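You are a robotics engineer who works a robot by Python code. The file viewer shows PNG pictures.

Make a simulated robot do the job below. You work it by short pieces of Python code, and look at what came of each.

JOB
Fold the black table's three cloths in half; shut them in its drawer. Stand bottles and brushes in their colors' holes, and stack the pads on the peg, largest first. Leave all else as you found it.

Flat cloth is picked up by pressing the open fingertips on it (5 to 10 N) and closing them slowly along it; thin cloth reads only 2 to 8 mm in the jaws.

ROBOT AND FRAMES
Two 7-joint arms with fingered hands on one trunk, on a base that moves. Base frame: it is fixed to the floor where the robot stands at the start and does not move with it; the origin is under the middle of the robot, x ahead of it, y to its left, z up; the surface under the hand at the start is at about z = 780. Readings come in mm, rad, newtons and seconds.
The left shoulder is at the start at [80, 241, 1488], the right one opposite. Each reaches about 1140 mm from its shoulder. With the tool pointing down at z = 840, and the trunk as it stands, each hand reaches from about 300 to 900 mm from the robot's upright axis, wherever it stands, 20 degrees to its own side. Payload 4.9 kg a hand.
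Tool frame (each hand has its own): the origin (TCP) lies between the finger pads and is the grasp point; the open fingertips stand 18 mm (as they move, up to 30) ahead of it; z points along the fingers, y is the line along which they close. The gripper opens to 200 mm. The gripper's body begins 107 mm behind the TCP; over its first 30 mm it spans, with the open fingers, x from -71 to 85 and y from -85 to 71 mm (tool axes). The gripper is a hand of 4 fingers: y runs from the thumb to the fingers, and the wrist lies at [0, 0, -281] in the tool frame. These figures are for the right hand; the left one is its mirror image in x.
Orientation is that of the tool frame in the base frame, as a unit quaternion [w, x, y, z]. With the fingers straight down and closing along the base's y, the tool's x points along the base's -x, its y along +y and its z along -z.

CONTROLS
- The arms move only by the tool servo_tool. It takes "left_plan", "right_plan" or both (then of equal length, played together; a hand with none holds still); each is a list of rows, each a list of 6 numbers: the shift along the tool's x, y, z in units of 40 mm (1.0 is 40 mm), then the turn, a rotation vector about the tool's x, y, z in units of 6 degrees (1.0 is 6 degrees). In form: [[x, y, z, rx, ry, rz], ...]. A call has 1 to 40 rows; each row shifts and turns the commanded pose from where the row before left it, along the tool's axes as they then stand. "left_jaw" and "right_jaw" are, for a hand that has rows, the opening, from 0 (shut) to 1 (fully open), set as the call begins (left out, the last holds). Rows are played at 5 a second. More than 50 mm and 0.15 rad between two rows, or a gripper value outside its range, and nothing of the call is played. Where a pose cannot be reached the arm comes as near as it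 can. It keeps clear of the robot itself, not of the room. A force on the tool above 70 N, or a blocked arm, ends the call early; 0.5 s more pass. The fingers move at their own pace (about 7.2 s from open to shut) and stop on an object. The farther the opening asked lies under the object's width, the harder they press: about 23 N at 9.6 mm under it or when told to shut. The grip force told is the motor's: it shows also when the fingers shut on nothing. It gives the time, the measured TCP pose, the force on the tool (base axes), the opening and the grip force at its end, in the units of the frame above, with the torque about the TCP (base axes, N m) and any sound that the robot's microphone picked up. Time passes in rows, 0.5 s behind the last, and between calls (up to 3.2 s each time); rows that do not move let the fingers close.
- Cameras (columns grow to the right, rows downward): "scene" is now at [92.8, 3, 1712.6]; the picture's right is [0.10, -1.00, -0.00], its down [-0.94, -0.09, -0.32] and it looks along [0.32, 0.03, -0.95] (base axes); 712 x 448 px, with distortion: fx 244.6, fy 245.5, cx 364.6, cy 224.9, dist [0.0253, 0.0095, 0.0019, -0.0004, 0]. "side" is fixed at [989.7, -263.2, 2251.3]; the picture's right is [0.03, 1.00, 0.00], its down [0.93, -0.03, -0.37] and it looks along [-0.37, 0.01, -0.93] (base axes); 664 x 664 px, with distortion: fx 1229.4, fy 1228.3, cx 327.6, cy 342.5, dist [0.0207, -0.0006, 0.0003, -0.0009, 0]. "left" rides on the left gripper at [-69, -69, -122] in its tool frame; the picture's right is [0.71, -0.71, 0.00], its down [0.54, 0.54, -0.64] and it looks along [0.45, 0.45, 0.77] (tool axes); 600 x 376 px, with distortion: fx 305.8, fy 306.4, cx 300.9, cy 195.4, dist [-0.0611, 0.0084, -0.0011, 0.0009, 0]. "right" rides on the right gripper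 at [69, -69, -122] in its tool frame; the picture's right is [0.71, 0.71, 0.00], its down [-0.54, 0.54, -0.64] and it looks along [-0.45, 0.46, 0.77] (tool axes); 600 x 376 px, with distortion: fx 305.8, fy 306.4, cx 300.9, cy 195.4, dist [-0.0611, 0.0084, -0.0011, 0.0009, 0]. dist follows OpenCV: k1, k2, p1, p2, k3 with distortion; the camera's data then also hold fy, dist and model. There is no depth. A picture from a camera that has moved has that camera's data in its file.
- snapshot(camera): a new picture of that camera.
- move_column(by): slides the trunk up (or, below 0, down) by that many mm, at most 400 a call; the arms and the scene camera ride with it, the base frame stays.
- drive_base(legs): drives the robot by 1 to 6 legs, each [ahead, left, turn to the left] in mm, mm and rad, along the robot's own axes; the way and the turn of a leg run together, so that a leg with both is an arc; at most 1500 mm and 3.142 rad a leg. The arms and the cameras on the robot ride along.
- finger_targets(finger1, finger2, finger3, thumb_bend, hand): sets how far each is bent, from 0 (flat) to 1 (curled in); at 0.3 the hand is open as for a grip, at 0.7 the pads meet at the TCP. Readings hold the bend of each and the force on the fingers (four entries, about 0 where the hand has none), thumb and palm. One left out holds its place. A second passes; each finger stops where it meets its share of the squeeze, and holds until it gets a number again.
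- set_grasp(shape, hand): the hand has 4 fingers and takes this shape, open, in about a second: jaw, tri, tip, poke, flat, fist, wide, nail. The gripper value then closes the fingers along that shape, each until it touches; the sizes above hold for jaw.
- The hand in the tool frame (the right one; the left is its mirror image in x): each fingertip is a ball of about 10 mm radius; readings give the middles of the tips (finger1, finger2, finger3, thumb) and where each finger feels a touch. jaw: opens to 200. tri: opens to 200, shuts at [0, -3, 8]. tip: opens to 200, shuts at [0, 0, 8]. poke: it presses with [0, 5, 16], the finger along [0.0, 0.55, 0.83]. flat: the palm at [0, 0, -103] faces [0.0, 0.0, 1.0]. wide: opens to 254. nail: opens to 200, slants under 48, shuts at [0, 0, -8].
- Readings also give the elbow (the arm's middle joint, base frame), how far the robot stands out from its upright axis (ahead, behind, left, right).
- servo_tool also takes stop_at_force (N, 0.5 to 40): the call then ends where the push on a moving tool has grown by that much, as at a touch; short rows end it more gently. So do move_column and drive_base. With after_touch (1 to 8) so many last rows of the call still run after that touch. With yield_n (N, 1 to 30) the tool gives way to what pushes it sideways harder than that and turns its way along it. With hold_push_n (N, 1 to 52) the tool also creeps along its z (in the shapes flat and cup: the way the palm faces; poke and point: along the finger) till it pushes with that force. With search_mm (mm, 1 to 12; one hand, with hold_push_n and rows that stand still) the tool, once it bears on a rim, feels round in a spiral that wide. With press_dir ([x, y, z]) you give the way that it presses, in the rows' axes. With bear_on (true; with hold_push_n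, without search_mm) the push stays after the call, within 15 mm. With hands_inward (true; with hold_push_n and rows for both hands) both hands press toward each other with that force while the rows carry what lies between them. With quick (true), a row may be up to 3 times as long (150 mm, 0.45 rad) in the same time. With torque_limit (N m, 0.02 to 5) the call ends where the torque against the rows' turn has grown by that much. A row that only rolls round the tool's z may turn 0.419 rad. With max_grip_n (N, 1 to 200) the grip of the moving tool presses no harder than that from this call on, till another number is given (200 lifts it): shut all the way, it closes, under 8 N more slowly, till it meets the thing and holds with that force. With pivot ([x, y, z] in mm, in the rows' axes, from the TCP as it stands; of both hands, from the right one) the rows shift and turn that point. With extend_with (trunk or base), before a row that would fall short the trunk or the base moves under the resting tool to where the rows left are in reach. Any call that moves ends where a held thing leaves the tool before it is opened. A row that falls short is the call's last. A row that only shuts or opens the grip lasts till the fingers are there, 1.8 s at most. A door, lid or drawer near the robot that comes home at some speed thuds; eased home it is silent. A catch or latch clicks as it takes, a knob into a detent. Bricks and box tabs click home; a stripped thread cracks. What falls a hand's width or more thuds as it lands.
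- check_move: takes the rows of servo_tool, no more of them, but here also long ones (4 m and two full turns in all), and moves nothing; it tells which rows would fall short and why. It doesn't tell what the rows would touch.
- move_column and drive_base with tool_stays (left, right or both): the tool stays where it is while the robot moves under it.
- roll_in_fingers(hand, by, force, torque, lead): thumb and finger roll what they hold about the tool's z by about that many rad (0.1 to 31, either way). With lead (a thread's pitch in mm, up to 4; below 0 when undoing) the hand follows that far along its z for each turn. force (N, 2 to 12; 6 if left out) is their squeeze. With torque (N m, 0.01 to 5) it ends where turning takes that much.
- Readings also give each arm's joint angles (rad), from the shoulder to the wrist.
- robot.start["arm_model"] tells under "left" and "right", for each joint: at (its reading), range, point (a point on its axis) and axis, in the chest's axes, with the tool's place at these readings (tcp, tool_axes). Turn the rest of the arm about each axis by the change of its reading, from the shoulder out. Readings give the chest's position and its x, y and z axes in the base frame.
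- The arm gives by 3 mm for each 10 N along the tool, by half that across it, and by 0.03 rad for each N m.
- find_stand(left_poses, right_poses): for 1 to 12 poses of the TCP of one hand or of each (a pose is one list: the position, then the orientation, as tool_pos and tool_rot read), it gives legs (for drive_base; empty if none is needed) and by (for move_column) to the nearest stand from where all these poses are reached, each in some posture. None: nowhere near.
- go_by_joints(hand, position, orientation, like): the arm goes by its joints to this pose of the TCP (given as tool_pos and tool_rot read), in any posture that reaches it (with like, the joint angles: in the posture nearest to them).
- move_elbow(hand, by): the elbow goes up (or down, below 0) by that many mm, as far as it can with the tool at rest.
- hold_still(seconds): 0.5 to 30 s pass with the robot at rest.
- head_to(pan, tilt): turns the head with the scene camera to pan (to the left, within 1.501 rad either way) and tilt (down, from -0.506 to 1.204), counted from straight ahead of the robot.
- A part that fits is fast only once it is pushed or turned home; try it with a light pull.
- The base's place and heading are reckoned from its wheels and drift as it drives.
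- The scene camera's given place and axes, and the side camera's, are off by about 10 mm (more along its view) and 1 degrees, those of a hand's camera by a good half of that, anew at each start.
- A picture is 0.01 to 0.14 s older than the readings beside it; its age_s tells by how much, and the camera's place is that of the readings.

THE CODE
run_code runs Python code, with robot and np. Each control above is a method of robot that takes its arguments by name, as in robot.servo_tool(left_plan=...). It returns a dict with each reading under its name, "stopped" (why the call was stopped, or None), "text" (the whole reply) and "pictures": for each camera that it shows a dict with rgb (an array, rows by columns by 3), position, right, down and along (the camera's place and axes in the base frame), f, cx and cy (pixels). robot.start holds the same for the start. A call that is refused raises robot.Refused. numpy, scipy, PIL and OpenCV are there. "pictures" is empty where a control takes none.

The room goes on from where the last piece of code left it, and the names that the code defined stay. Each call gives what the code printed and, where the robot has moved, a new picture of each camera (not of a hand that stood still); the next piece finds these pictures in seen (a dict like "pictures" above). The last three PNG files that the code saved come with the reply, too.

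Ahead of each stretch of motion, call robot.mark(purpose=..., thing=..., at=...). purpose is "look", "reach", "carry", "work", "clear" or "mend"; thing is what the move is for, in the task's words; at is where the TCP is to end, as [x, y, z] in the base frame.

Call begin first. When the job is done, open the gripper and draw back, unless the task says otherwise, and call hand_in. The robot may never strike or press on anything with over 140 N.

Request:
begin()

```text
The code runs in /workdir/runs/start0.
t: 0.0
left_tool_pos: [550.9, 203.8, 897.7]
left_tool_rot: [0.0, 0.001, 1.0, 0.001]
left_ft_force: [0.0, 0.0, 0.0]
left_ft_torque: [0.0, 0.0, 0.0]
left_opening: 199.8
left_gripper_force: 0.0
left_shape: jaw
left_bend: [0.3, 0.3, 0.3, 0.3]
left_finger forces: [0.0, 0.1, 0.0, 0.0, 0.0, 0.1]
left_fingertips: [[-110.1, -0.5, 7.6], [-0.6, 109.8, 7.9], [109.4, -0.5, 7.7], [-0.3, -109.7, 7.9]]
left_joint angles: [-1.274, 0.728, 1.747, 1.923, -0.723, -1.717, 0.909]
left_elbow: [204.0, -27.0, 1150.0]
right_tool_pos: [527.9, -257.9, 867.0]
right_tool_rot: [-0.001, 0.001, 1.0, 0.0]
right_ft_force: [0.0, 0.0, 0.0]
right_ft_torque: [0.0, 0.0, 0.0]
right_opening: 199.8
right_gripper_force: 0.1
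right_shape: jaw
right_bend: [0.3, 0.3, 0.3, 0.3]
right_finger forces: [0.0, 0.0, 0.0, 0.1, 0.1, 0.1]
right_fingertips: [[109.5, 0.1, 8.7], [0.3, 109.4, 8.3], [-108.0, -0.3, 7.5], [-0.4, -109.9, 7.4]]
right_joint angles: [1.351, 0.609, -1.805, 1.929, 0.599, -1.733, -0.958]
right_elbow: [173.0, -475.0, 1116.0]
trunk travel left (down, up): [-506.0, 334.0]
robot x, y, heading: [4.3, -2.1, -0.002]
stands out: [670.0, 300.0, 340.0, 570.0]
chest position: [4.7, -2.4, 1488.0]
chest axes: [[1.0, 0.0, -0.0032], [0.0, 1.0, 0.0016], [0.0032, -0.0016, 1.0]]
head pan, tilt: [0.099, 1.241]
at 0 s; pictures: scene, right, left, side
```

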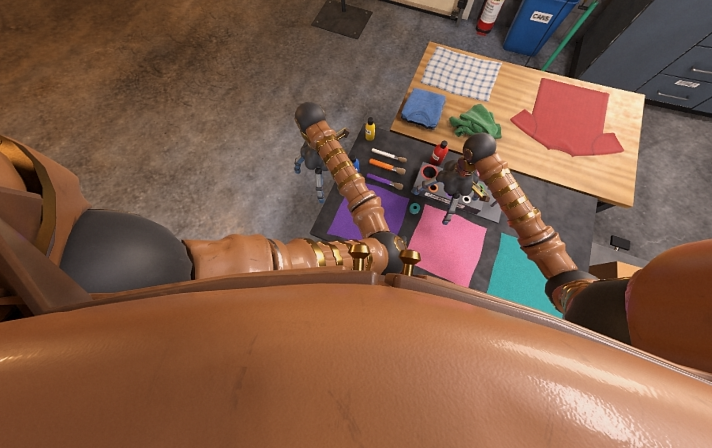

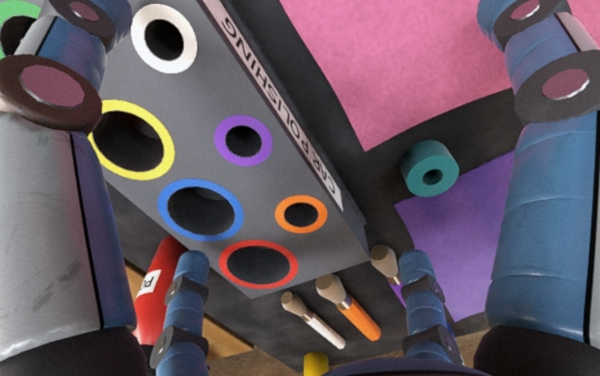

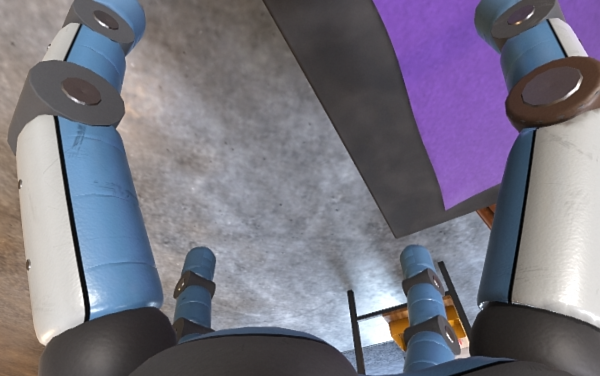

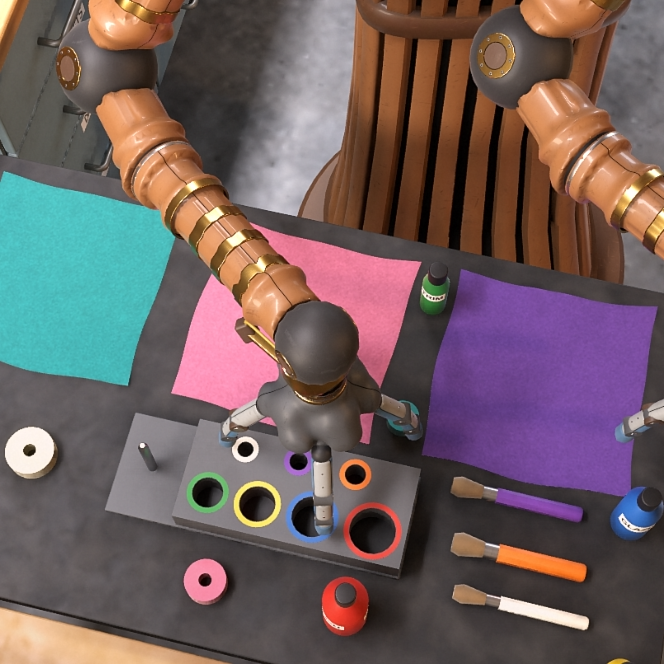

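```python
import cv2, json
from PIL import Image
st=robot.start
print(st.keys())
for k,v in st['pictures'].items():
    print(k,{a:(b if a!='rgb' else b.shape) for a,b in v.items()})
print(st['arm_model'])
def save(name,rgb,scale=1,crop=None):
    im=rgb
    if crop is not None:
        x0,y0,x1,y1=crop; im=im[y0:y1,x0:x1]
    im=cv2.resize(im,None,fx=scale,fy=scale,interpolation=cv2.INTER_CUBIC)
    Image.fromarray(im).save(name)
save('a.png',st['pictures']['scene']['rgb'],4,(290,20,660,330))
save('b.png',st['pictures']['side']['rgb'],2)
print([m for m in dir(robot) if not m.startswith('_')])
```

```text
dict_keys(['stopped', 'text', 't', 'left_tool_pos', 'left_tool_rot', 'left_ft_force', 'left_ft_torque', 'left_opening', 'left_gripper_force', 'left_shape', 'left_bend', 'left_finger forces', 'left_fingertips', 'left_joint angles', 'left_elbow', 'right_tool_pos', 'right_tool_rot', 'right_ft_force', 'right_ft_torque', 'right_opening', 'right_gripper_force', 'right_shape', 'right_bend', 'right_finger forces', 'right_fingertips', 'right_joint angles', 'right_elbow', 'trunk travel left (down, up)', 'robot x, y, heading', 'stands out', 'chest position', 'chest axes', 'head pan, tilt', 'pictures', 'arm_model'])
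scene {'position': array([  92.8,    3. , 1712.6]), 'right': array([ 0.099 , -0.9951, -0.0019]), 'down': array([-0.9426, -0.0932, -0.3206]), 'along': array([ 0.3189,  0.0335, -0.9472]), 'f': 244.6, 'cx': 364.6, 'cy': 224.9, 'fy': 245.5, 'dist': array([ 0.0253,  0.0095,  0.0019, -0.0004,  0.    ]), 'model': 'radial', 'age_s': 0.028, 'rgb': (448, 712, 3)}
right {'position': array([ 460.6, -327.2,  989. ]), 'right': array([-0.7064,  0.7078,  0.001 ]), 'down': array([0.5421, 0.5402, 0.6438]), 'along': array([ 0.4551,  0.4554, -0.7652]), 'f': 305.8, 'cx': 300.9, 'cy': 195.4, 'fy': 306.4, 'dist': array([-0.0611,  0.0084, -0.0011,  0.0009,  0.    ]), 'model': 'radial', 'age_s': 0.048, 'rgb': (376, 600, 3)}
left {'position': array([ 619.9,  134.4, 1020.3]), 'right': array([-0.7078, -0.7064, -0.0023]), 'down': array([-0.5418,  0.5407,  0.6434]), 'along': array([-0.4532,  0.4567, -0.7655]), 'f': 305.8, 'cx': 300.9, 'cy': 195.4, 'fy': 306.4, 'dist': array([-0.0611,  0.0084, -0.0011,  0.0009,  0.    ]), 'model': 'radial', 'age_s': 0.044, 'rgb': (376, 600, 3)}
side {'position': array([ 989.7, -263.2, 2251.3]), 'right': array([0.0315, 0.9995, 0.    ]), 'down': array([ 0.9274, -0.0292, -0.3728]), 'along': array([-0.3726,  0.0117, -0.9279]), 'f': 1229.4, 'cx': 327.6, 'cy': 342.5, 'fy': 1228.3, 'dist': array([ 0.0207, -0.0006,  0.0003, -0.0009,  0.    ]), 'model': 'radial', 'age_s': 0.037, 'rgb': (664, 664, 3)}
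{'left': {'at': [-1.27392, 0.72867, 1.74742, 1.92318, -0.72222, -1.71653, 0.90862], 'range': [[-1.8675, 1.8675], [-1.15192, 2.16421], [-2.56563, 2.56563], [0.03491, 2.56563], [-2.86234, 2.86234], [-2.00713, 2.00713], [-3.00197, 3.00197]], 'point': [[74.9, 243.5, 110.3], [75.2, 243.3, 0.0], [101.7, 157.7, -99.9], [200.8, -24.9, -337.7], [324.4, 36.5, -348.5], [543.3, 207.2, -306.6], [543.8, 207.0, -376.6]], 'axis': [[-0.0032, 0.0016, 1.0], [-0.9563, -0.2925, -0.0026], [-0.1972, 0.6379, 0.7444], [0.3807, -0.6499, 0.6578], [-0.7799, -0.6079, -0.1492], [0.6141, -0.7892, 0.0054], [-0.0065, 0.0018, 1.0]], 'slides': [False, False, False, False, False, False, False], 'tcp': [545.1, 206.7, -587.3], 'tool_axes': [[-1.0, 0.001, -0.0065], [0.001, 1.0, -0.0018], [0.0065, -0.0018, -1.0]]}, 'right': {'at': [1.35158, 0.60982, -1.8038, 1.92911, 0.5983, -1.73398, -0.95766], 'range': [[-1.8675, 1.8675], [-1.15192, 2.16421], [-2.56563, 2.56563], [0.03491, 2.56563], [-2.86234, 2.86234], [-2.00713, 2.00713], [-3.00197, 3.00197]], 'point': [[74.9, -238.4, 111.1], [75.2, -238.6, 0.8], [92.3, -313.7, -109.0], [169.7, -472.8, -370.6], [294.4, -413.8, -382.4], [520.8, -254.5, -336.0], [521.2, -254.7, -406.0]], 'axis': [[0.0032, -0.0016, -1.0], [-0.9761, -0.2174, -0.0028], [0.1271, -0.5603, -0.8185], [0.3971, -0.7274, 0.5597], [0.8066, 0.5675, 0.1653], [0.5747, -0.8184, 0.0051], [0.0053, -0.0026, -1.0]], 'slides': [False, False, False, False, False, False, False], 'tcp': [522.3, -255.2, -616.7], 'tool_axes': [[-1.0, 0.001, -0.0053], [0.001, 1.0, -0.0026], [0.0053, -0.0026, -1.0]]}}
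['Refused', 'start']
at 0 s; pictures: a.png, b.png
```

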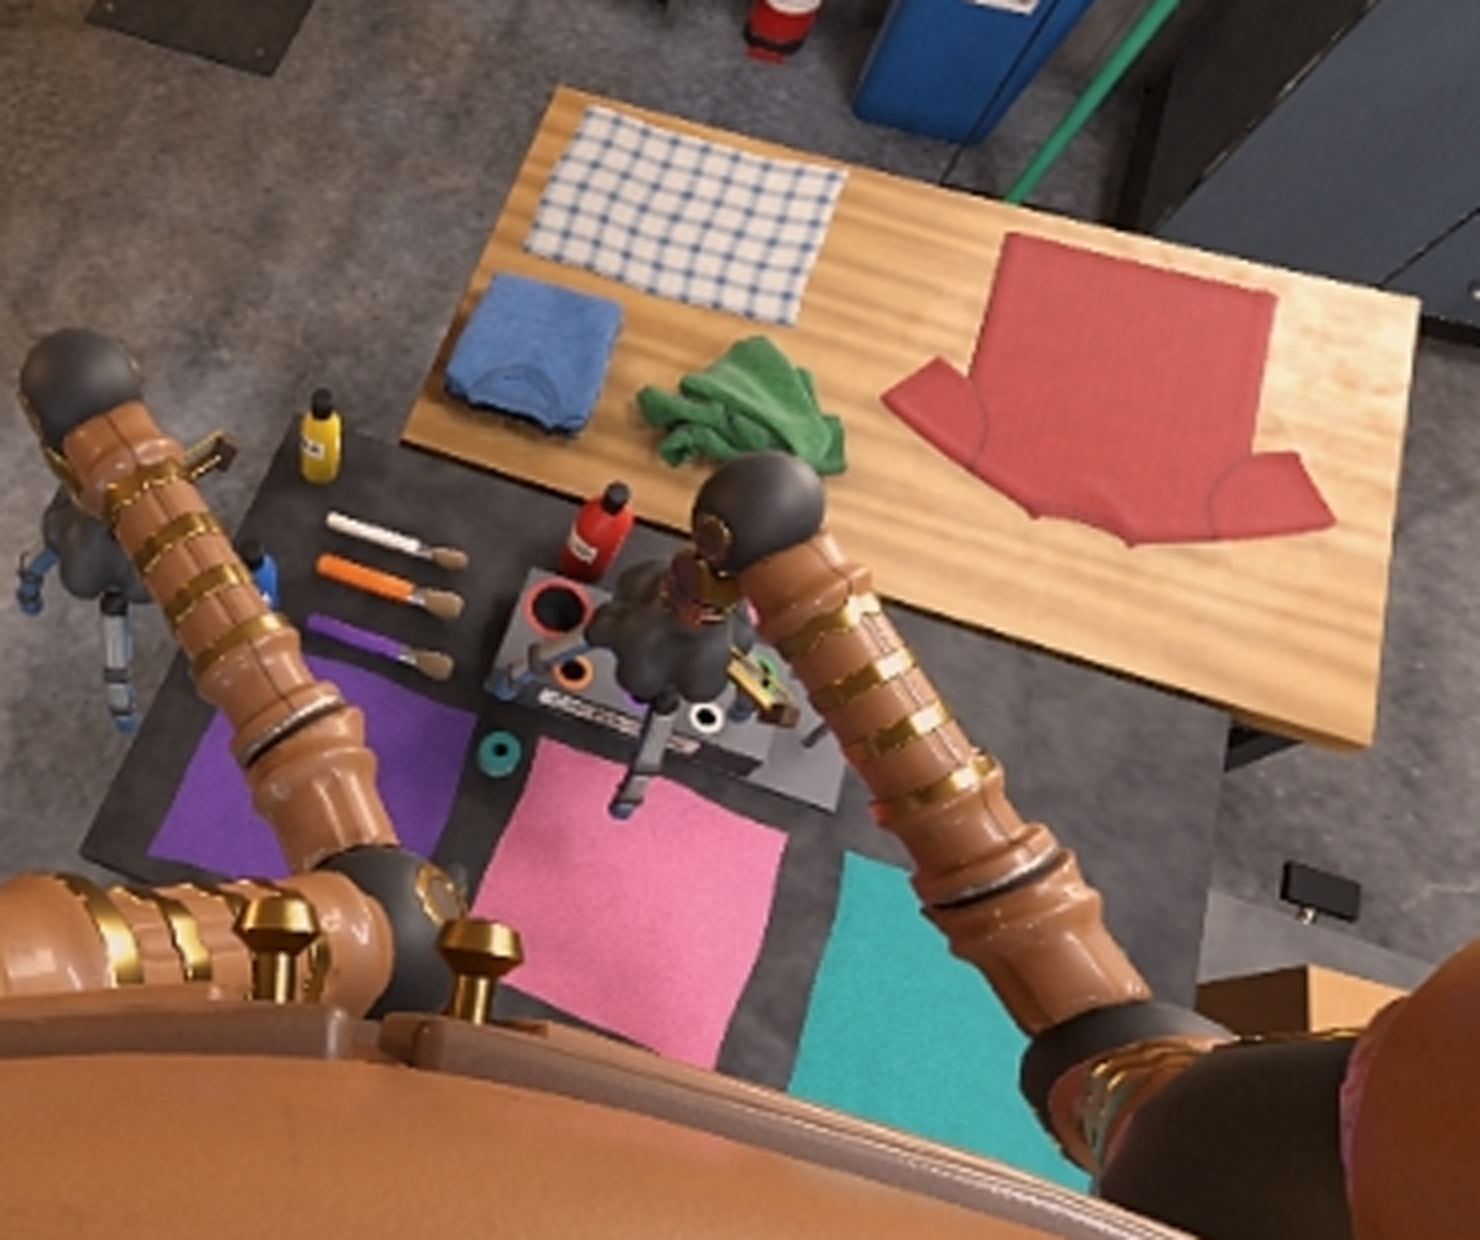

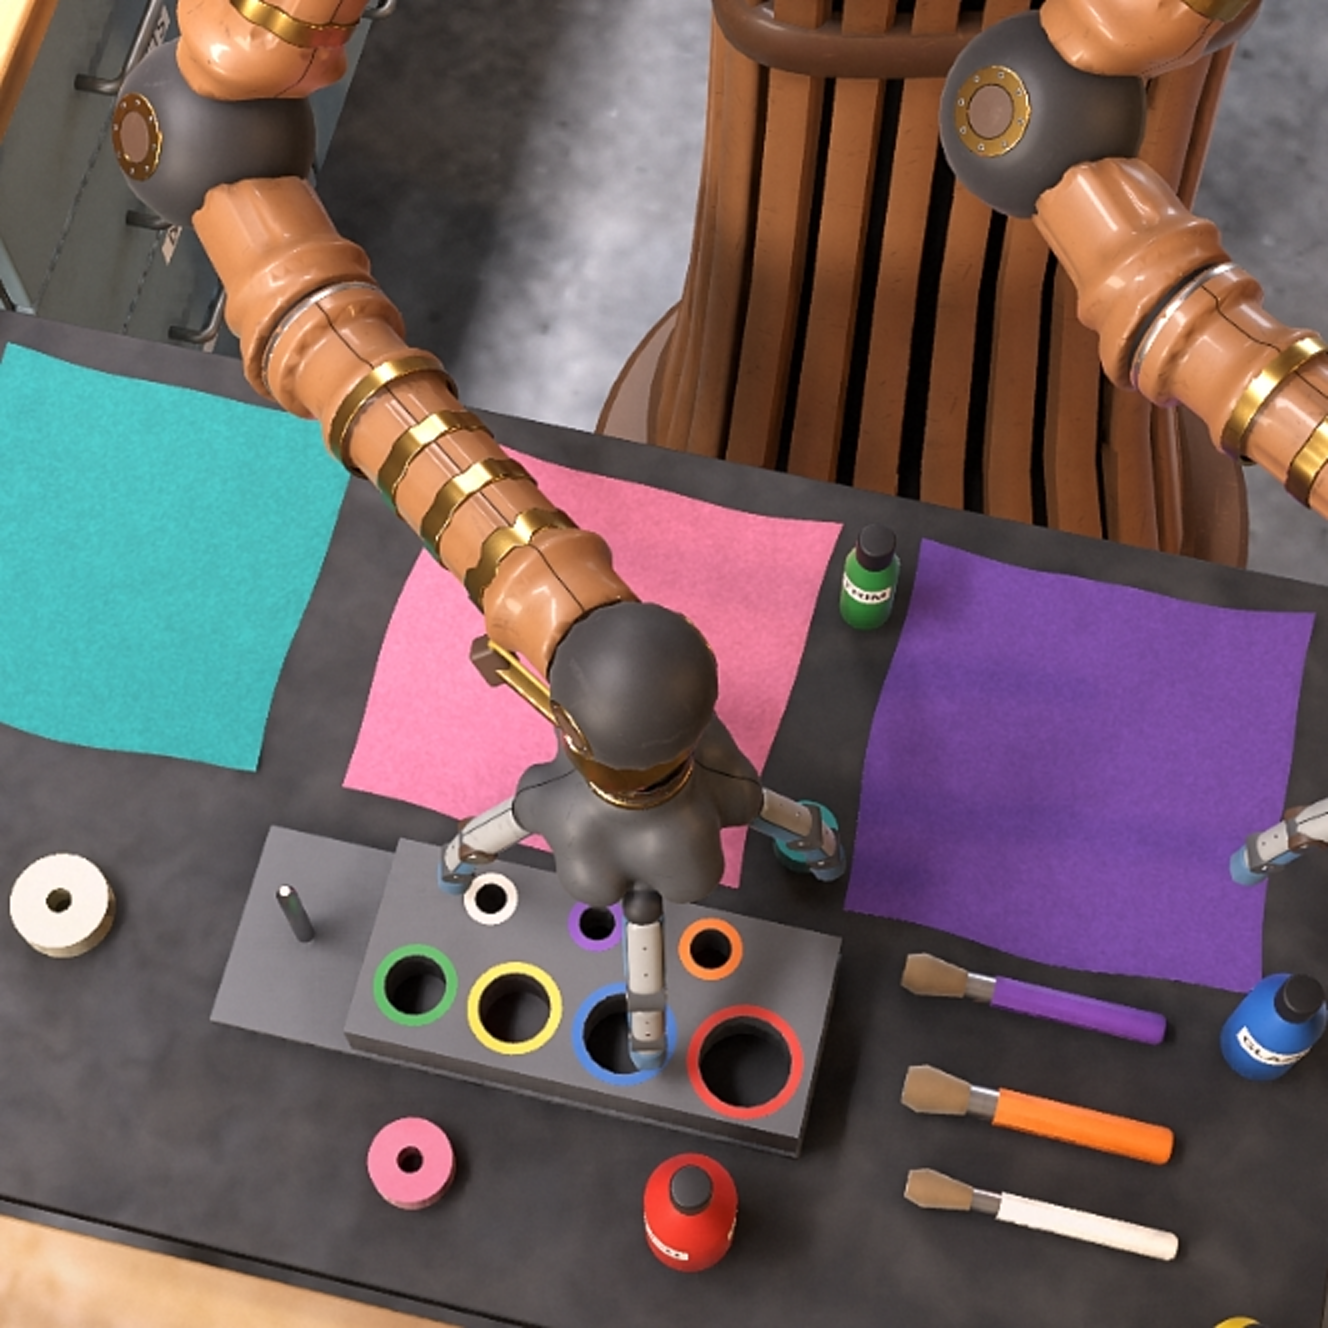

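```python
from scipy.spatial.transform import Rotation as Rot, Slerp
def Kd(p):
    return np.array([[p['f'],0,p['cx']],[0,p.get('fy',p['f']),p['cy']],[0,0,1.]]), np.array(p.get('dist',np.zeros(5)),float)
def camR(p):
    R=np.array([p['right'],p['down'],p['along']],float)
    u,s,vt=np.linalg.svd(R); return u@vt
def proj(p,P):
    P=np.atleast_2d(np.array(P,float)); K,d=Kd(p)
    C=(P-p['position'])@camR(p).T
    z=np.where(C[:,2]>1,C[:,2],np.nan)
    x=C[:,0]/z; y=C[:,1]/z; r2=x*x+y*y
    k=1+d[0]*r2+d[1]*r2*r2+d[4]*r2**3
    xd=x*k+2*d[2]*x*y+d[3]*(r2+2*x*x); yd=y*k+d[2]*(r2+2*y*y)+2*d[3]*x*y
    return np.c_[K[0,0]*xd+K[0,2],K[1,1]*yd+K[1,2]]
def ray(p,uv):
    K,d=Kd(p); uv=np.atleast_2d(np.array(uv,float))
    n=cv2.undistortPointsIter(uv.reshape(-1,1,2),K,d,None,None,(cv2.TERM_CRITERIA_COUNT,50,0)).reshape(-1,2)
    D=np.c_[n,np.ones(len(n))]@camR(p)
    return D/np.linalg.norm(D,axis=1,keepdims=True)
def onz(p,uv,z):
    D=ray(p,uv); t=(z-p['position'][2])/D[:,2]
    return p['position']+D*t[:,None]
def tri(obs):
    A=np.zeros((3,3)); b=np.zeros(3); L=[]
    for p,uv in obs:
        d=ray(p,uv)[0]; M=np.eye(3)-np.outer(d,d); A+=M; b+=M@p['position']; L.append((M,p['position']))
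    X=np.linalg.solve(A,b)
    return X,[round(float(np.linalg.norm(M@(X-c))),1) for M,c in L]
def ortho(p,z,x0,x1,y0,y1,s=1.0,grid=50,name=None):
    xs=np.arange(x1,x0,-1/s); ys=np.arange(y1,y0,-1/s)
    X,Y=np.meshgrid(xs,ys,indexing='ij')
    uv=np.nan_to_num(proj(p,np.c_[X.ravel(),Y.ravel(),np.full(X.size,z)]),nan=-1).astype(np.float32).reshape(X.shape+(2,))
    im=cv2.remap(p['rgb'],uv[...,0],uv[...,1],cv2.INTER_CUBIC)
    if grid:
        ov=im.copy()
        for x in range(int(np.ceil(x0/grid))*grid,int(x1)+1,grid):
            r=int((x1-x)*s); cv2.line(ov,(0,r),(im.shape[1],r),(255,255,255),1); cv2.putText(im,str(x),(2,r-2),0,0.4,(255,255,0),1);cv2.putText(ov,str(x),(2,r-2),0,0.4,(255,255,0),1)
        for y in range(int(np.ceil(y0/grid))*grid,int(y1)+1,grid):
            c=int((y1-y)*s); cv2.line(ov,(c,0),(c,im.shape[0]),(255,255,255),1); cv2.putText(im,str(y),(c+2,12),0,0.4,(255,255,0),1);cv2.putText(ov,str(y),(c+2,12),0,0.4,(255,255,0),1)
        im=cv2.addWeighted(im,0.75,ov,0.25,0)
    if name: Image.fromarray(im).save(name)
    return im
P0=st['pictures']
np.set_printoptions(precision=1,suppress=True,linewidth=160)
ortho(P0['side'],780,50,900,-950,250,1.2,name='a.png')
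ortho(P0['scene'],780,50,900,-950,250,1.2,name='b.png')
ortho(P0['right'],780,50,900,-950,250,1.2,name='c.png')
```

```text
at 0 s; pictures: a.png, b.png, c.png
```

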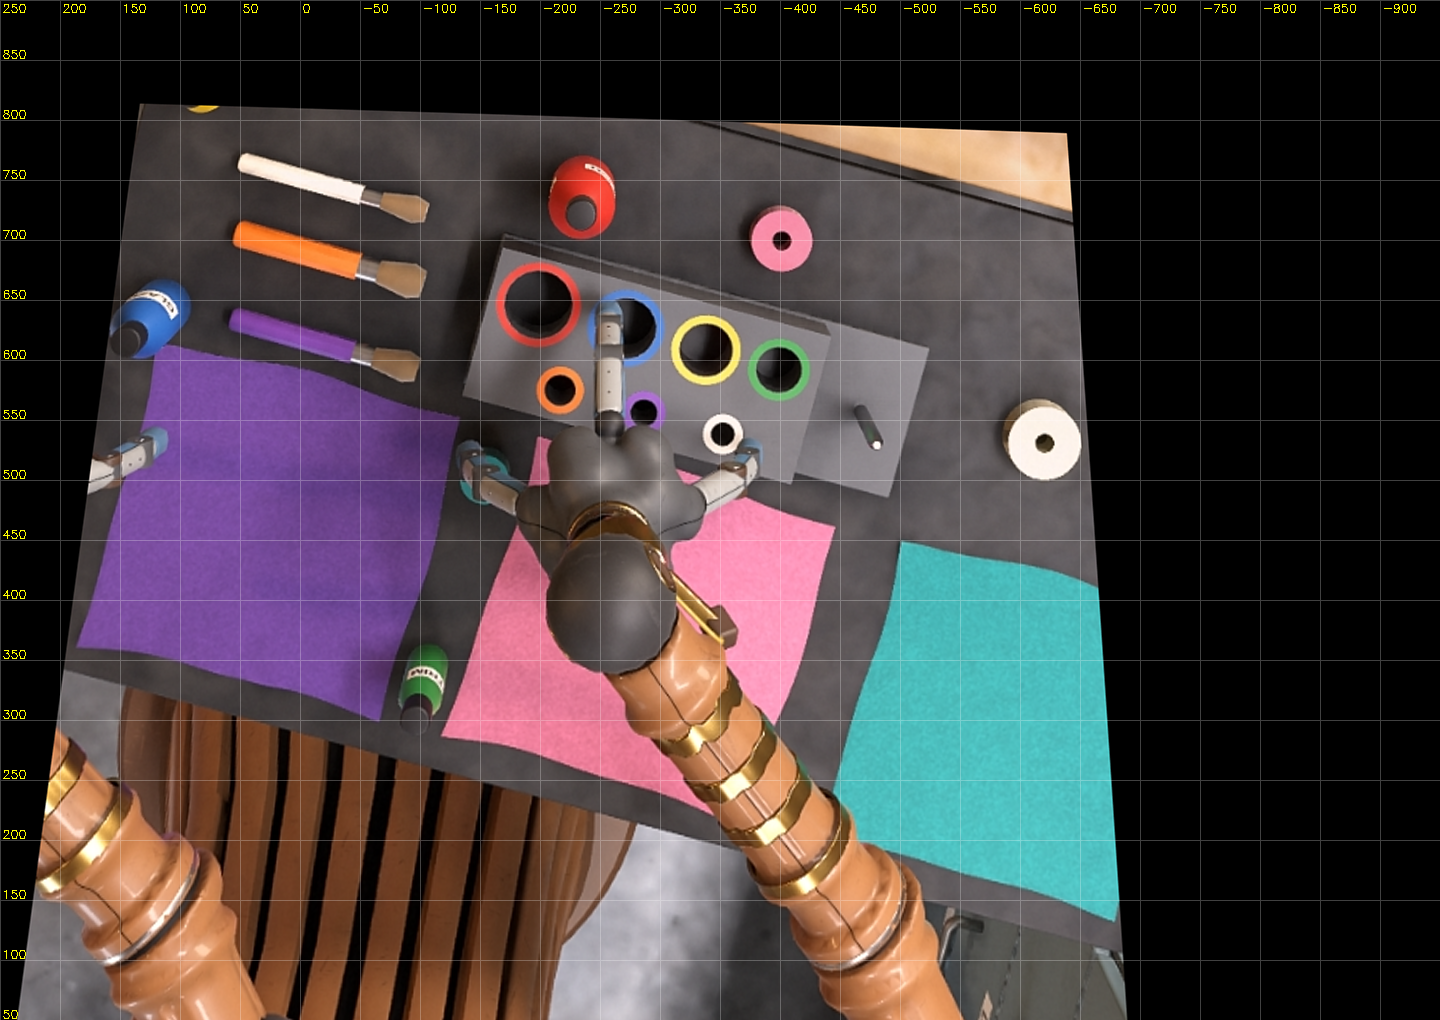

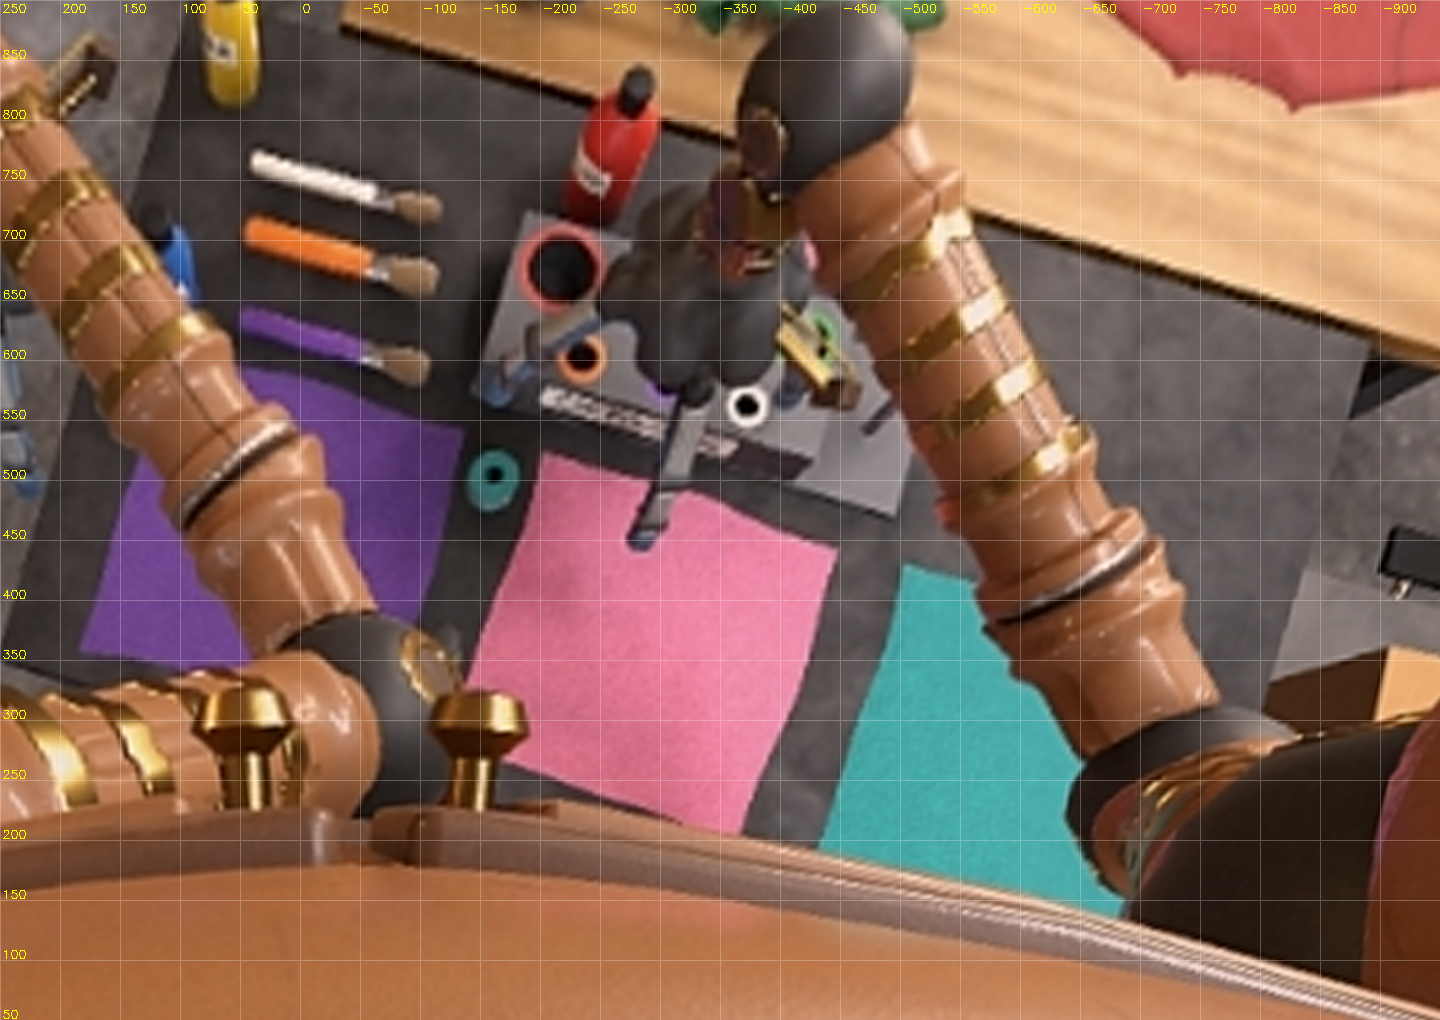

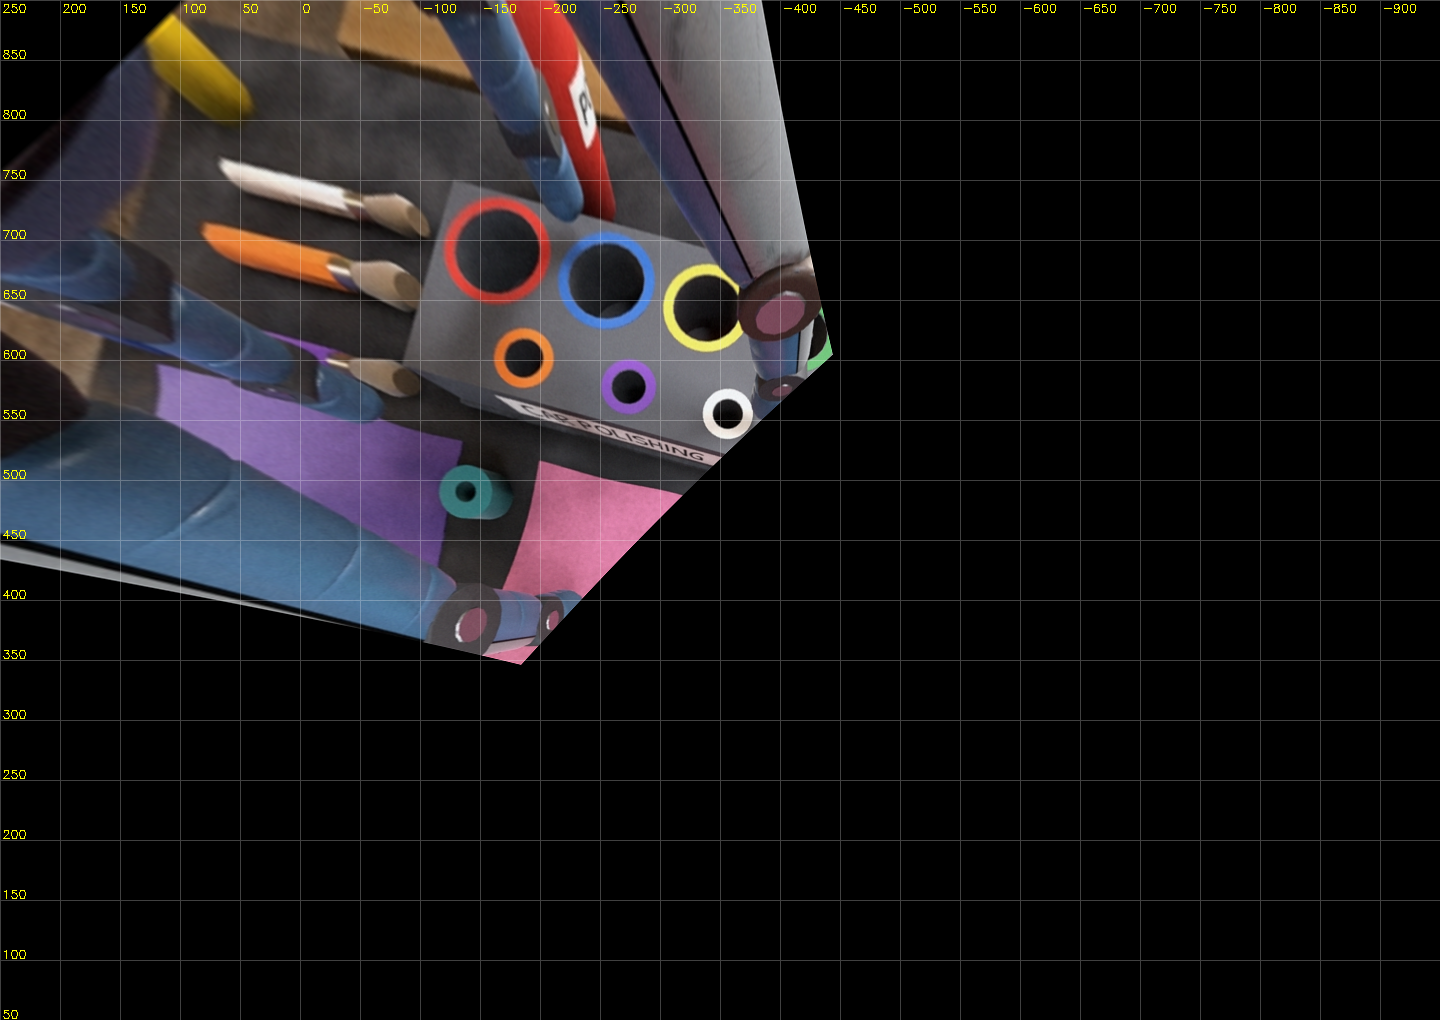

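```python
robot.mark(purpose="look",thing="room beside and behind the black table",at=[527.9,-257.9,867.0])
r=robot.head_to(pan=-1.45,tilt=0.85)
print(r['text'])
pr=robot.snapshot(camera='scene')['pictures']['scene']
save('a.png',pr['rgb'],2)
```

```text
t: 2.0
left_tool_pos: [550.8, 203.7, 897.9]
left_tool_rot: [-0.001, 0.001, 1.0, 0.001]
left_ft_force: [-0.4, 0.2, -0.1]
left_ft_torque: [-0.04, -0.06, -0.09]
left_opening: 199.8
left_gripper_force: 0.1
left_shape: jaw
left_bend: [0.3, 0.3, 0.3, 0.3]
left_finger forces: [0.1, 0.0, 0.0, 0.0, 0.1, 0.1]
left_fingertips: [[-110.1, -0.5, 7.6], [-0.6, 109.8, 7.9], [109.4, -0.5, 7.7], [-0.3, -109.7, 7.9]]
left_joint angles: [-1.274, 0.73, 1.747, 1.923, -0.724, -1.717, 0.909]
left_elbow: [205.0, -27.0, 1150.0]
right_tool_pos: [527.8, -257.9, 867.0]
right_tool_rot: [-0.001, 0.001, 1.0, 0.001]
right_ft_force: [0.4, -0.1, 0.2]
right_ft_torque: [0.01, 0.09, 0.0]
right_opening: 199.8
right_gripper_force: 0.1
right_shape: jaw
right_bend: [0.3, 0.3, 0.3, 0.3]
right_finger forces: [0.0, 0.1, 0.0, 0.0, 0.0, 0.1]
right_fingertips: [[109.5, 0.1, 8.7], [0.3, 109.4, 8.3], [-108.0, -0.3, 7.5], [-0.4, -109.9, 7.4]]
right_joint angles: [1.351, 0.609, -1.803, 1.929, 0.6, -1.735, -0.958]
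right_elbow: [173.0, -474.0, 1116.0]
trunk travel left (down, up): [-506.0, 334.0]
robot x, y, heading: [4.3, -2.1, -0.002]
stands out: [670.0, 300.0, 340.0, 570.0]
chest position: [4.7, -2.4, 1488.0]
chest axes: [[1.0, 0.0, -0.0032], [0.0, 1.0, 0.0016], [0.0032, -0.0016, 1.0]]
head pan, tilt: [-1.449, 0.848]
at 2 s; pictures: scene, side, a.png
```

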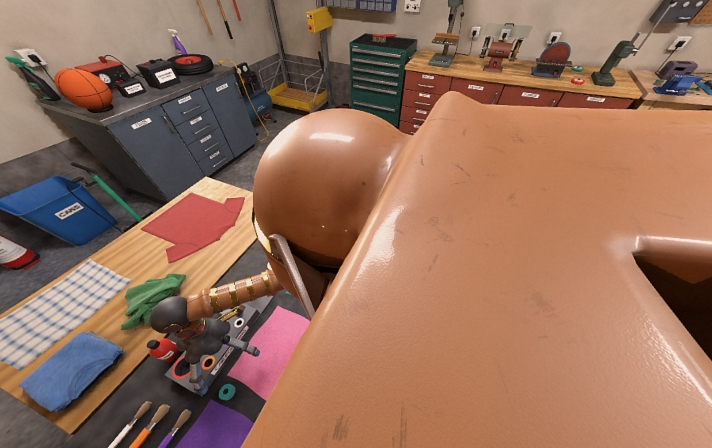

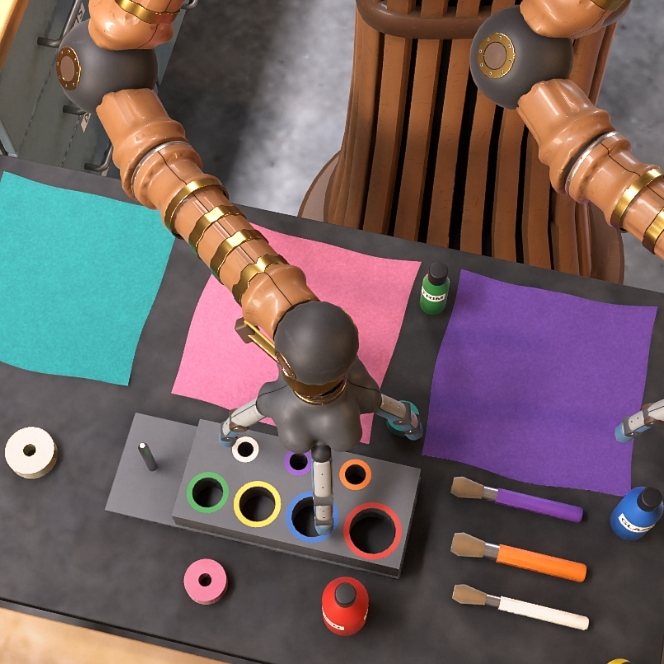

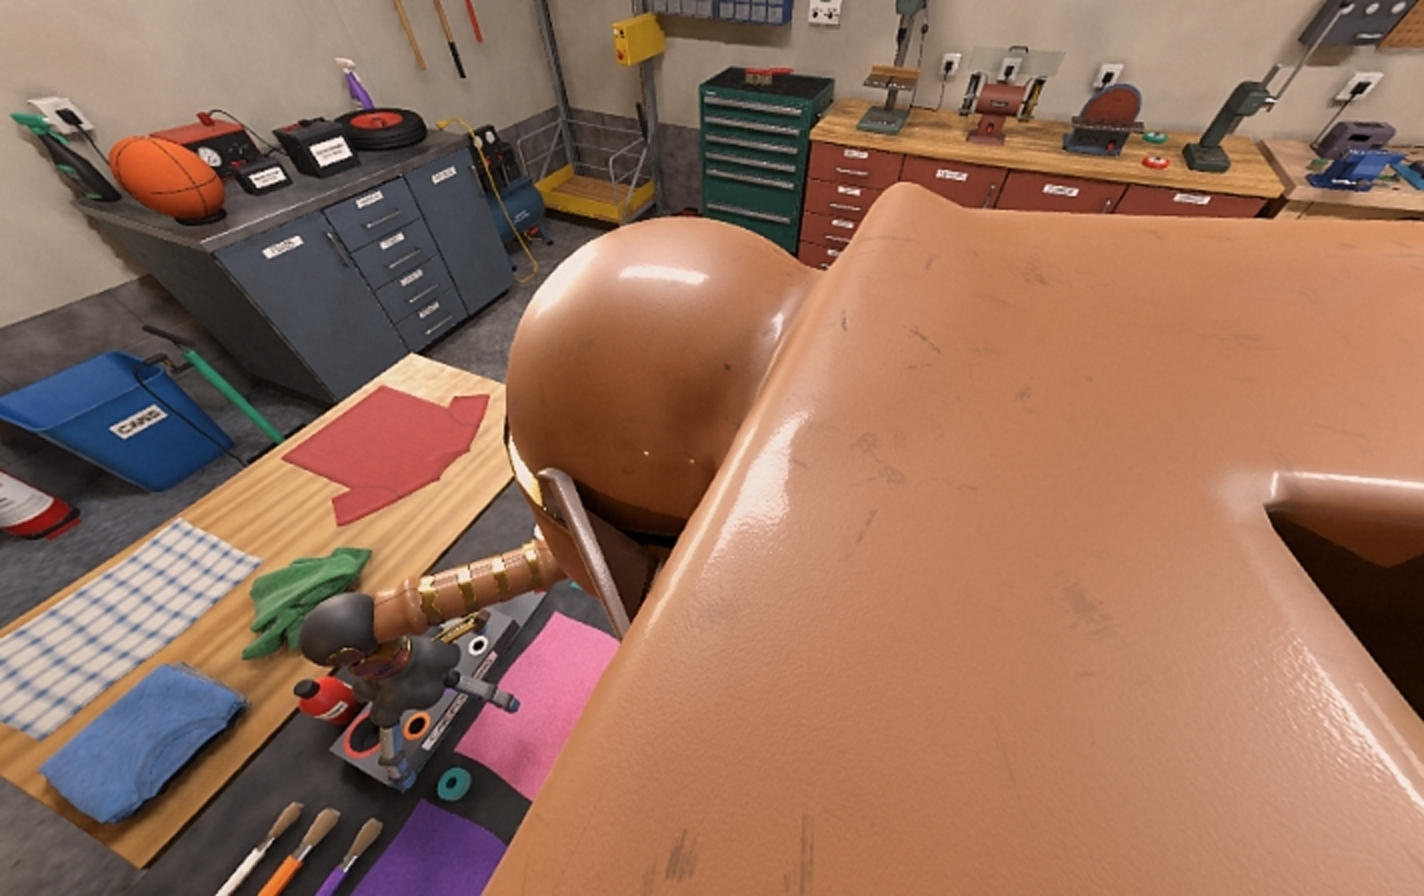

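```python
S={'r':r}
def q2R(q): return Rot.from_quat([q[1],q[2],q[3],q[0]])
def R2q(R):
    q=R.as_quat(); return [float(q[3]),float(q[0]),float(q[1]),float(q[2])]
def pose(h):
    r=S['r']; return np.array(r[h+'_tool_pos'],float), q2R(r[h+'_tool_rot'])
def brief(r=None,hands=('left','right')):
    r=r or S['r']
    print('t',r['t'],'stopped:',r['stopped'],'base',r.get('robot x, y, heading'),'chest z',r['chest position'][2])
    for h in hands:
        print(' ',h,'pos',r[h+'_tool_pos'],'q',r[h+'_tool_rot'],'F',r[h+'_ft_force'],'open',r[h+'_opening'],'grip',r[h+'_gripper_force'],'ff',r[h+'_finger forces'])
        print('     joints',r[h+'_joint angles'],'elbow',r[h+'_elbow'])
    for l in r['text'].split('\n'):
        if any(w in l.lower() for w in ('sound','heard','short','touch','thud','click')): print('  !',l)
def do(fn,**k):
    r=getattr(robot,fn)(**k); S['r']=r; return r
def snap(c):
    return robot.snapshot(camera=c)['pictures'][c]
def sample(keys,step=40,astep=0.13,smooth=True):
    # keys: {hand:[(p,R),...]} including the start pose; step may be a list (one for each stretch)
    n=len(next(iter(keys.values())))-1
    steps=step if isinstance(step,(list,tuple)) else [step]*n
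    L=[]
    for i in range(n):
        L.append(max(1e-3,max(max(np.linalg.norm(k[i+1][0]-k[i][0])/steps[i],(k[i][1].inv()*k[i+1][1]).magnitude()/astep) for k in keys.values())))
    T=np.r_[0,np.cumsum(L)]; N=max(1,int(np.ceil(T[-1]))); ts=np.linspace(0,T[-1],N+1); ts[-1]=T[-1]
    out={}
    for h,k in keys.items():
        P=np.array([a for a,b in k],float); P=np.stack([np.interp(ts,T,P[:,j]) for j in range(3)],1)
        Q=Slerp(T,Rot.concatenate([b for a,b in k]))(ts).as_quat()
        for i in range(1,len(Q)):
            if Q[i]@Q[i-1]<0: Q[i]*=-1
        if smooth and N>1:
            def sm(A):
                B=np.r_[A[:1],A,A[-1:]]; return (B[1:]+B[:-1])/2
            P=sm(P); Q=sm(Q)
        out[h]=(P,Rot.from_quat(Q))
    return out
def torows(P,R):
    rows=[]
    for i in range(len(P)-1):
        rows.append([float(v) for v in np.r_[R[i].inv().apply(P[i+1]-P[i])/40,(R[i].inv()*R[i+1]).as_rotvec()/np.radians(6)]])
    return rows
def plan(left=None,right=None,step=40,astep=0.13,smooth=True,start=None):
    keys={}
    for h,w in (('left',left),('right',right)):
        if w is None: continue
        k=[start[h] if start and h in start else pose(h)]
        for p,R in w: k.append((np.array(p,float) if p is not None else k[-1][0],R if R is not None else k[-1][1]))
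        keys[h]=k
    return {h+'_plan':torows(*v) for h,v in sample(keys,step,astep,smooth).items()}
def go(left=None,right=None,step=40,astep=0.13,smooth=True,tail=0,start=None,**kw):
    pl=plan(left,right,step,astep,smooth,start)
    for k in pl: pl[k]=pl[k]+[[0]*6]*tail
    n=len(next(iter(pl.values())))
    for i in range(0,n,40):
        r=do('servo_tool',**{k:v[i:i+40] for k,v in pl.items()},**kw)
        if r['stopped']: break
    return r
def chk(left=None,right=None,step=40,astep=0.13,start=None):
    pl=plan(left,right,step,astep,True,start)
    return robot.check_move(**pl)['text']
DOWN=q2R([0,0,1,0])
def down(yaw_deg): return Rot.from_euler('z',yaw_deg,degrees=True)*DOWN
AM=st['arm_model']
def fk(h,q):
    m=AM[h]; R=np.eye(3); t=np.zeros(3); pts=[]
    for i in range(7):
        a=np.array(m['axis'][i]); a=a/np.linalg.norm(a); c=np.array(m['point'][i])
        pts.append(R@c+t)
        Ri=Rot.from_rotvec(a*(q[i]-m['at'][i])).as_matrix()
        t=R@(c-Ri@c)+t; R=R@Ri
    return R@np.array(m['tcp'])+t, R@np.array(m['tool_axes']).T, np.array(pts)
from scipy.optimize import least_squares
def ik(h,p,R,q0,chest=None,w=0.02):
    cp,cR=chest if chest else (np.array(S['r']['chest position']),np.array(S['r']['chest axes']).T)
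    pl=cR.T@(np.array(p)-cp); Rl=cR.T@R.as_matrix(); rg=np.array(AM[h]['range']); q0=np.clip(q0,rg[:,0]+.03,rg[:,1]-.03)
    def f(q):
        a,b,_=fk(h,q); return np.r_[(a-pl)/100,Rot.from_matrix(b@Rl.T).as_rotvec()*3,w*(q-q0)]
    s=least_squares(f,q0,bounds=(rg[:,0]+.02,rg[:,1]-.02))
    a,b,pts=fk(h,s.x)
    return s.x,np.linalg.norm(a-pl),np.degrees(Rot.from_matrix(b@Rl.T).magnitude()),pts@cR.T+cp
sd=P0['side']; sc=P0['scene']; rc=P0['right']
e=onz(sd,[(0,155),(663,293)],780); print('front edge',e,np.degrees(np.arctan2(e[1,0]-e[0,0],e[1,1]-e[0,1])))
print('red ring',tri([(sd,(372.5,530.5)),(rc,(259,265))]), tri([(sc,(429.3,171.7)),(rc,(259,265))]))
print('white ring',tri([(sd,(245.5,449)),(rc,(164,39))]), tri([(sc,(466.4,198.8)),(rc,(164,39))]))
print('pink corner',tri([(sd,(369,443.5)),(rc,(364,151))]), tri([(sc,(424.5,204)),(rc,(364,151))]))
print('red cap',tri([(sd,(345.5,594)),(sc,(444,142))]))
print('bench',onz(sd,[(110,175),(185,20)],50),onz(sd,[(0,70),(25,0)],900))
```

```text
front edge [[ 107.6 -684.5  780. ]
 [ 342.8  196.7  780. ]] 14.9411278692035
red ring (array([ 652.6, -195.7,  814.6]), [4.2, 4.2]) (array([ 638.6, -204.5,  831.8]), [4.4, 4.4])
white ring (array([ 545.1, -351.7,  801.5]), [1.7, 1.7]) (array([ 526.8, -346.9,  846.3]), [1.9, 1.9])
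pink corner (array([ 525.7, -192.2,  759.5]), [5.8, 5.8]) (array([ 517.8, -201.1,  783.7]), [2.1, 2.1])
red cap (array([ 742.1, -240.9,  898.3]), [5.3, 5.3])
bench [[-276.5 -667.1   50. ]
 [-652.6 -518.5   50. ]] [[  52.7 -658.5  900. ]
 [ -56.6 -632.5  900. ]]
at 2 s; pictures: none, as the robot has not moved
```

```python
TH=np.radians(-14.8)
U=np.array([np.cos(TH),np.sin(TH),0]); V=np.array([-np.sin(TH),np.cos(TH),0]); Z=np.array([0,0,1.])
def W(u,v,z): return u*U+v*V+z*Z
def T(p):
    p=np.array(p,float); return np.stack([p@U,p@V,p@Z],-1)
def leg_to(xy,head):
    x,y,h=S['r']['robot x, y, heading']; th=head-h
    d=np.array([[np.cos(h),np.sin(h)],[-np.sin(h),np.cos(h)]])@(np.array(xy[:2])-[x,y])
    M=np.eye(2) if abs(th)<1e-6 else np.array([[np.sin(th),-(1-np.cos(th))],[1-np.cos(th),np.sin(th)]])/th
    a=np.linalg.solve(M,d); return [float(a[0]),float(a[1]),float(th)]
robot.mark(purpose="look",thing="the black table's drawer",at=[480,-258,1010])
pl,Rl=pose('left'); pr_,Rr=pose('right')
go(left=[(pl+[0,0,60],None),([480,230,1010],None)],right=[(pr_+[0,0,90],None),([480,-258,1010],None)],left_jaw=0.6,right_jaw=0.6)
brief()
lg=leg_to(W(-320,-100,0),TH); print(lg)
do('drive_base',legs=[lg]); brief()
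do('head_to',pan=0.0,tilt=1.0)
p1=snap('scene'); save('a.png',p1['rgb'],3,(150,50,600,400))
```

```text
t 4.4 stopped: None base [4.3, -2.1, -0.002] chest z 1488.2
  left pos [479.2, 231.0, 1010.3] q [-0.001, 0.001, 1.0, 0.002] F [1.4, 0.9, -0.5] open 120.1 grip 0.0 ff [0.0, 0.0, 0.0, 0.1, 0.0, 0.0]
     joints [-1.241, 1.052, 1.841, 2.264, -1.005, -1.709, 0.515] elbow [242.0, -108.0, 1257.0]
  right pos [478.4, -257.0, 1011.3] q [-0.001, 0.001, 1.0, 0.001] F [-1.0, -1.4, 0.3] open 119.5 grip 0.1 ff [0.0, 0.0, 0.0, 0.1, 0.0, 0.1]
     joints [1.267, 1.014, -1.822, 2.267, 0.988, -1.749, -0.552] elbow [230.0, -586.0, 1244.0]
[-335.6102946710825, -56.91421863378765, -0.2563087292951608]
t 7.1 stopped: None base [-340.0, -16.6, -0.242] chest z 1488.2
  left pos [176.9, 92.9, 1010.6] q [0.0, 0.121, 0.993, 0.002] F [2.1, 0.8, -0.4] open 120.1 grip 0.0 ff [0.1, 0.0, 0.0, 0.0, 0.1, 0.1]
     joints [-1.243, 1.052, 1.843, 2.265, -1.004, -1.709, 0.515] elbow [-134.0, -180.0, 1257.0]
  right pos [59.5, -380.8, 1011.8] q [0.0, 0.121, 0.993, 0.001] F [-1.1, 0.2, 2.2] open 119.8 grip 0.1 ff [0.0, 0.0, 0.0, 0.0, 0.0, 0.0]
     joints [1.269, 1.016, -1.822, 2.269, 0.988, -1.749, -0.552] elbow [-260.0, -641.0, 1244.0]
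at 9 s; pictures: scene, right, left, side, a.png
```

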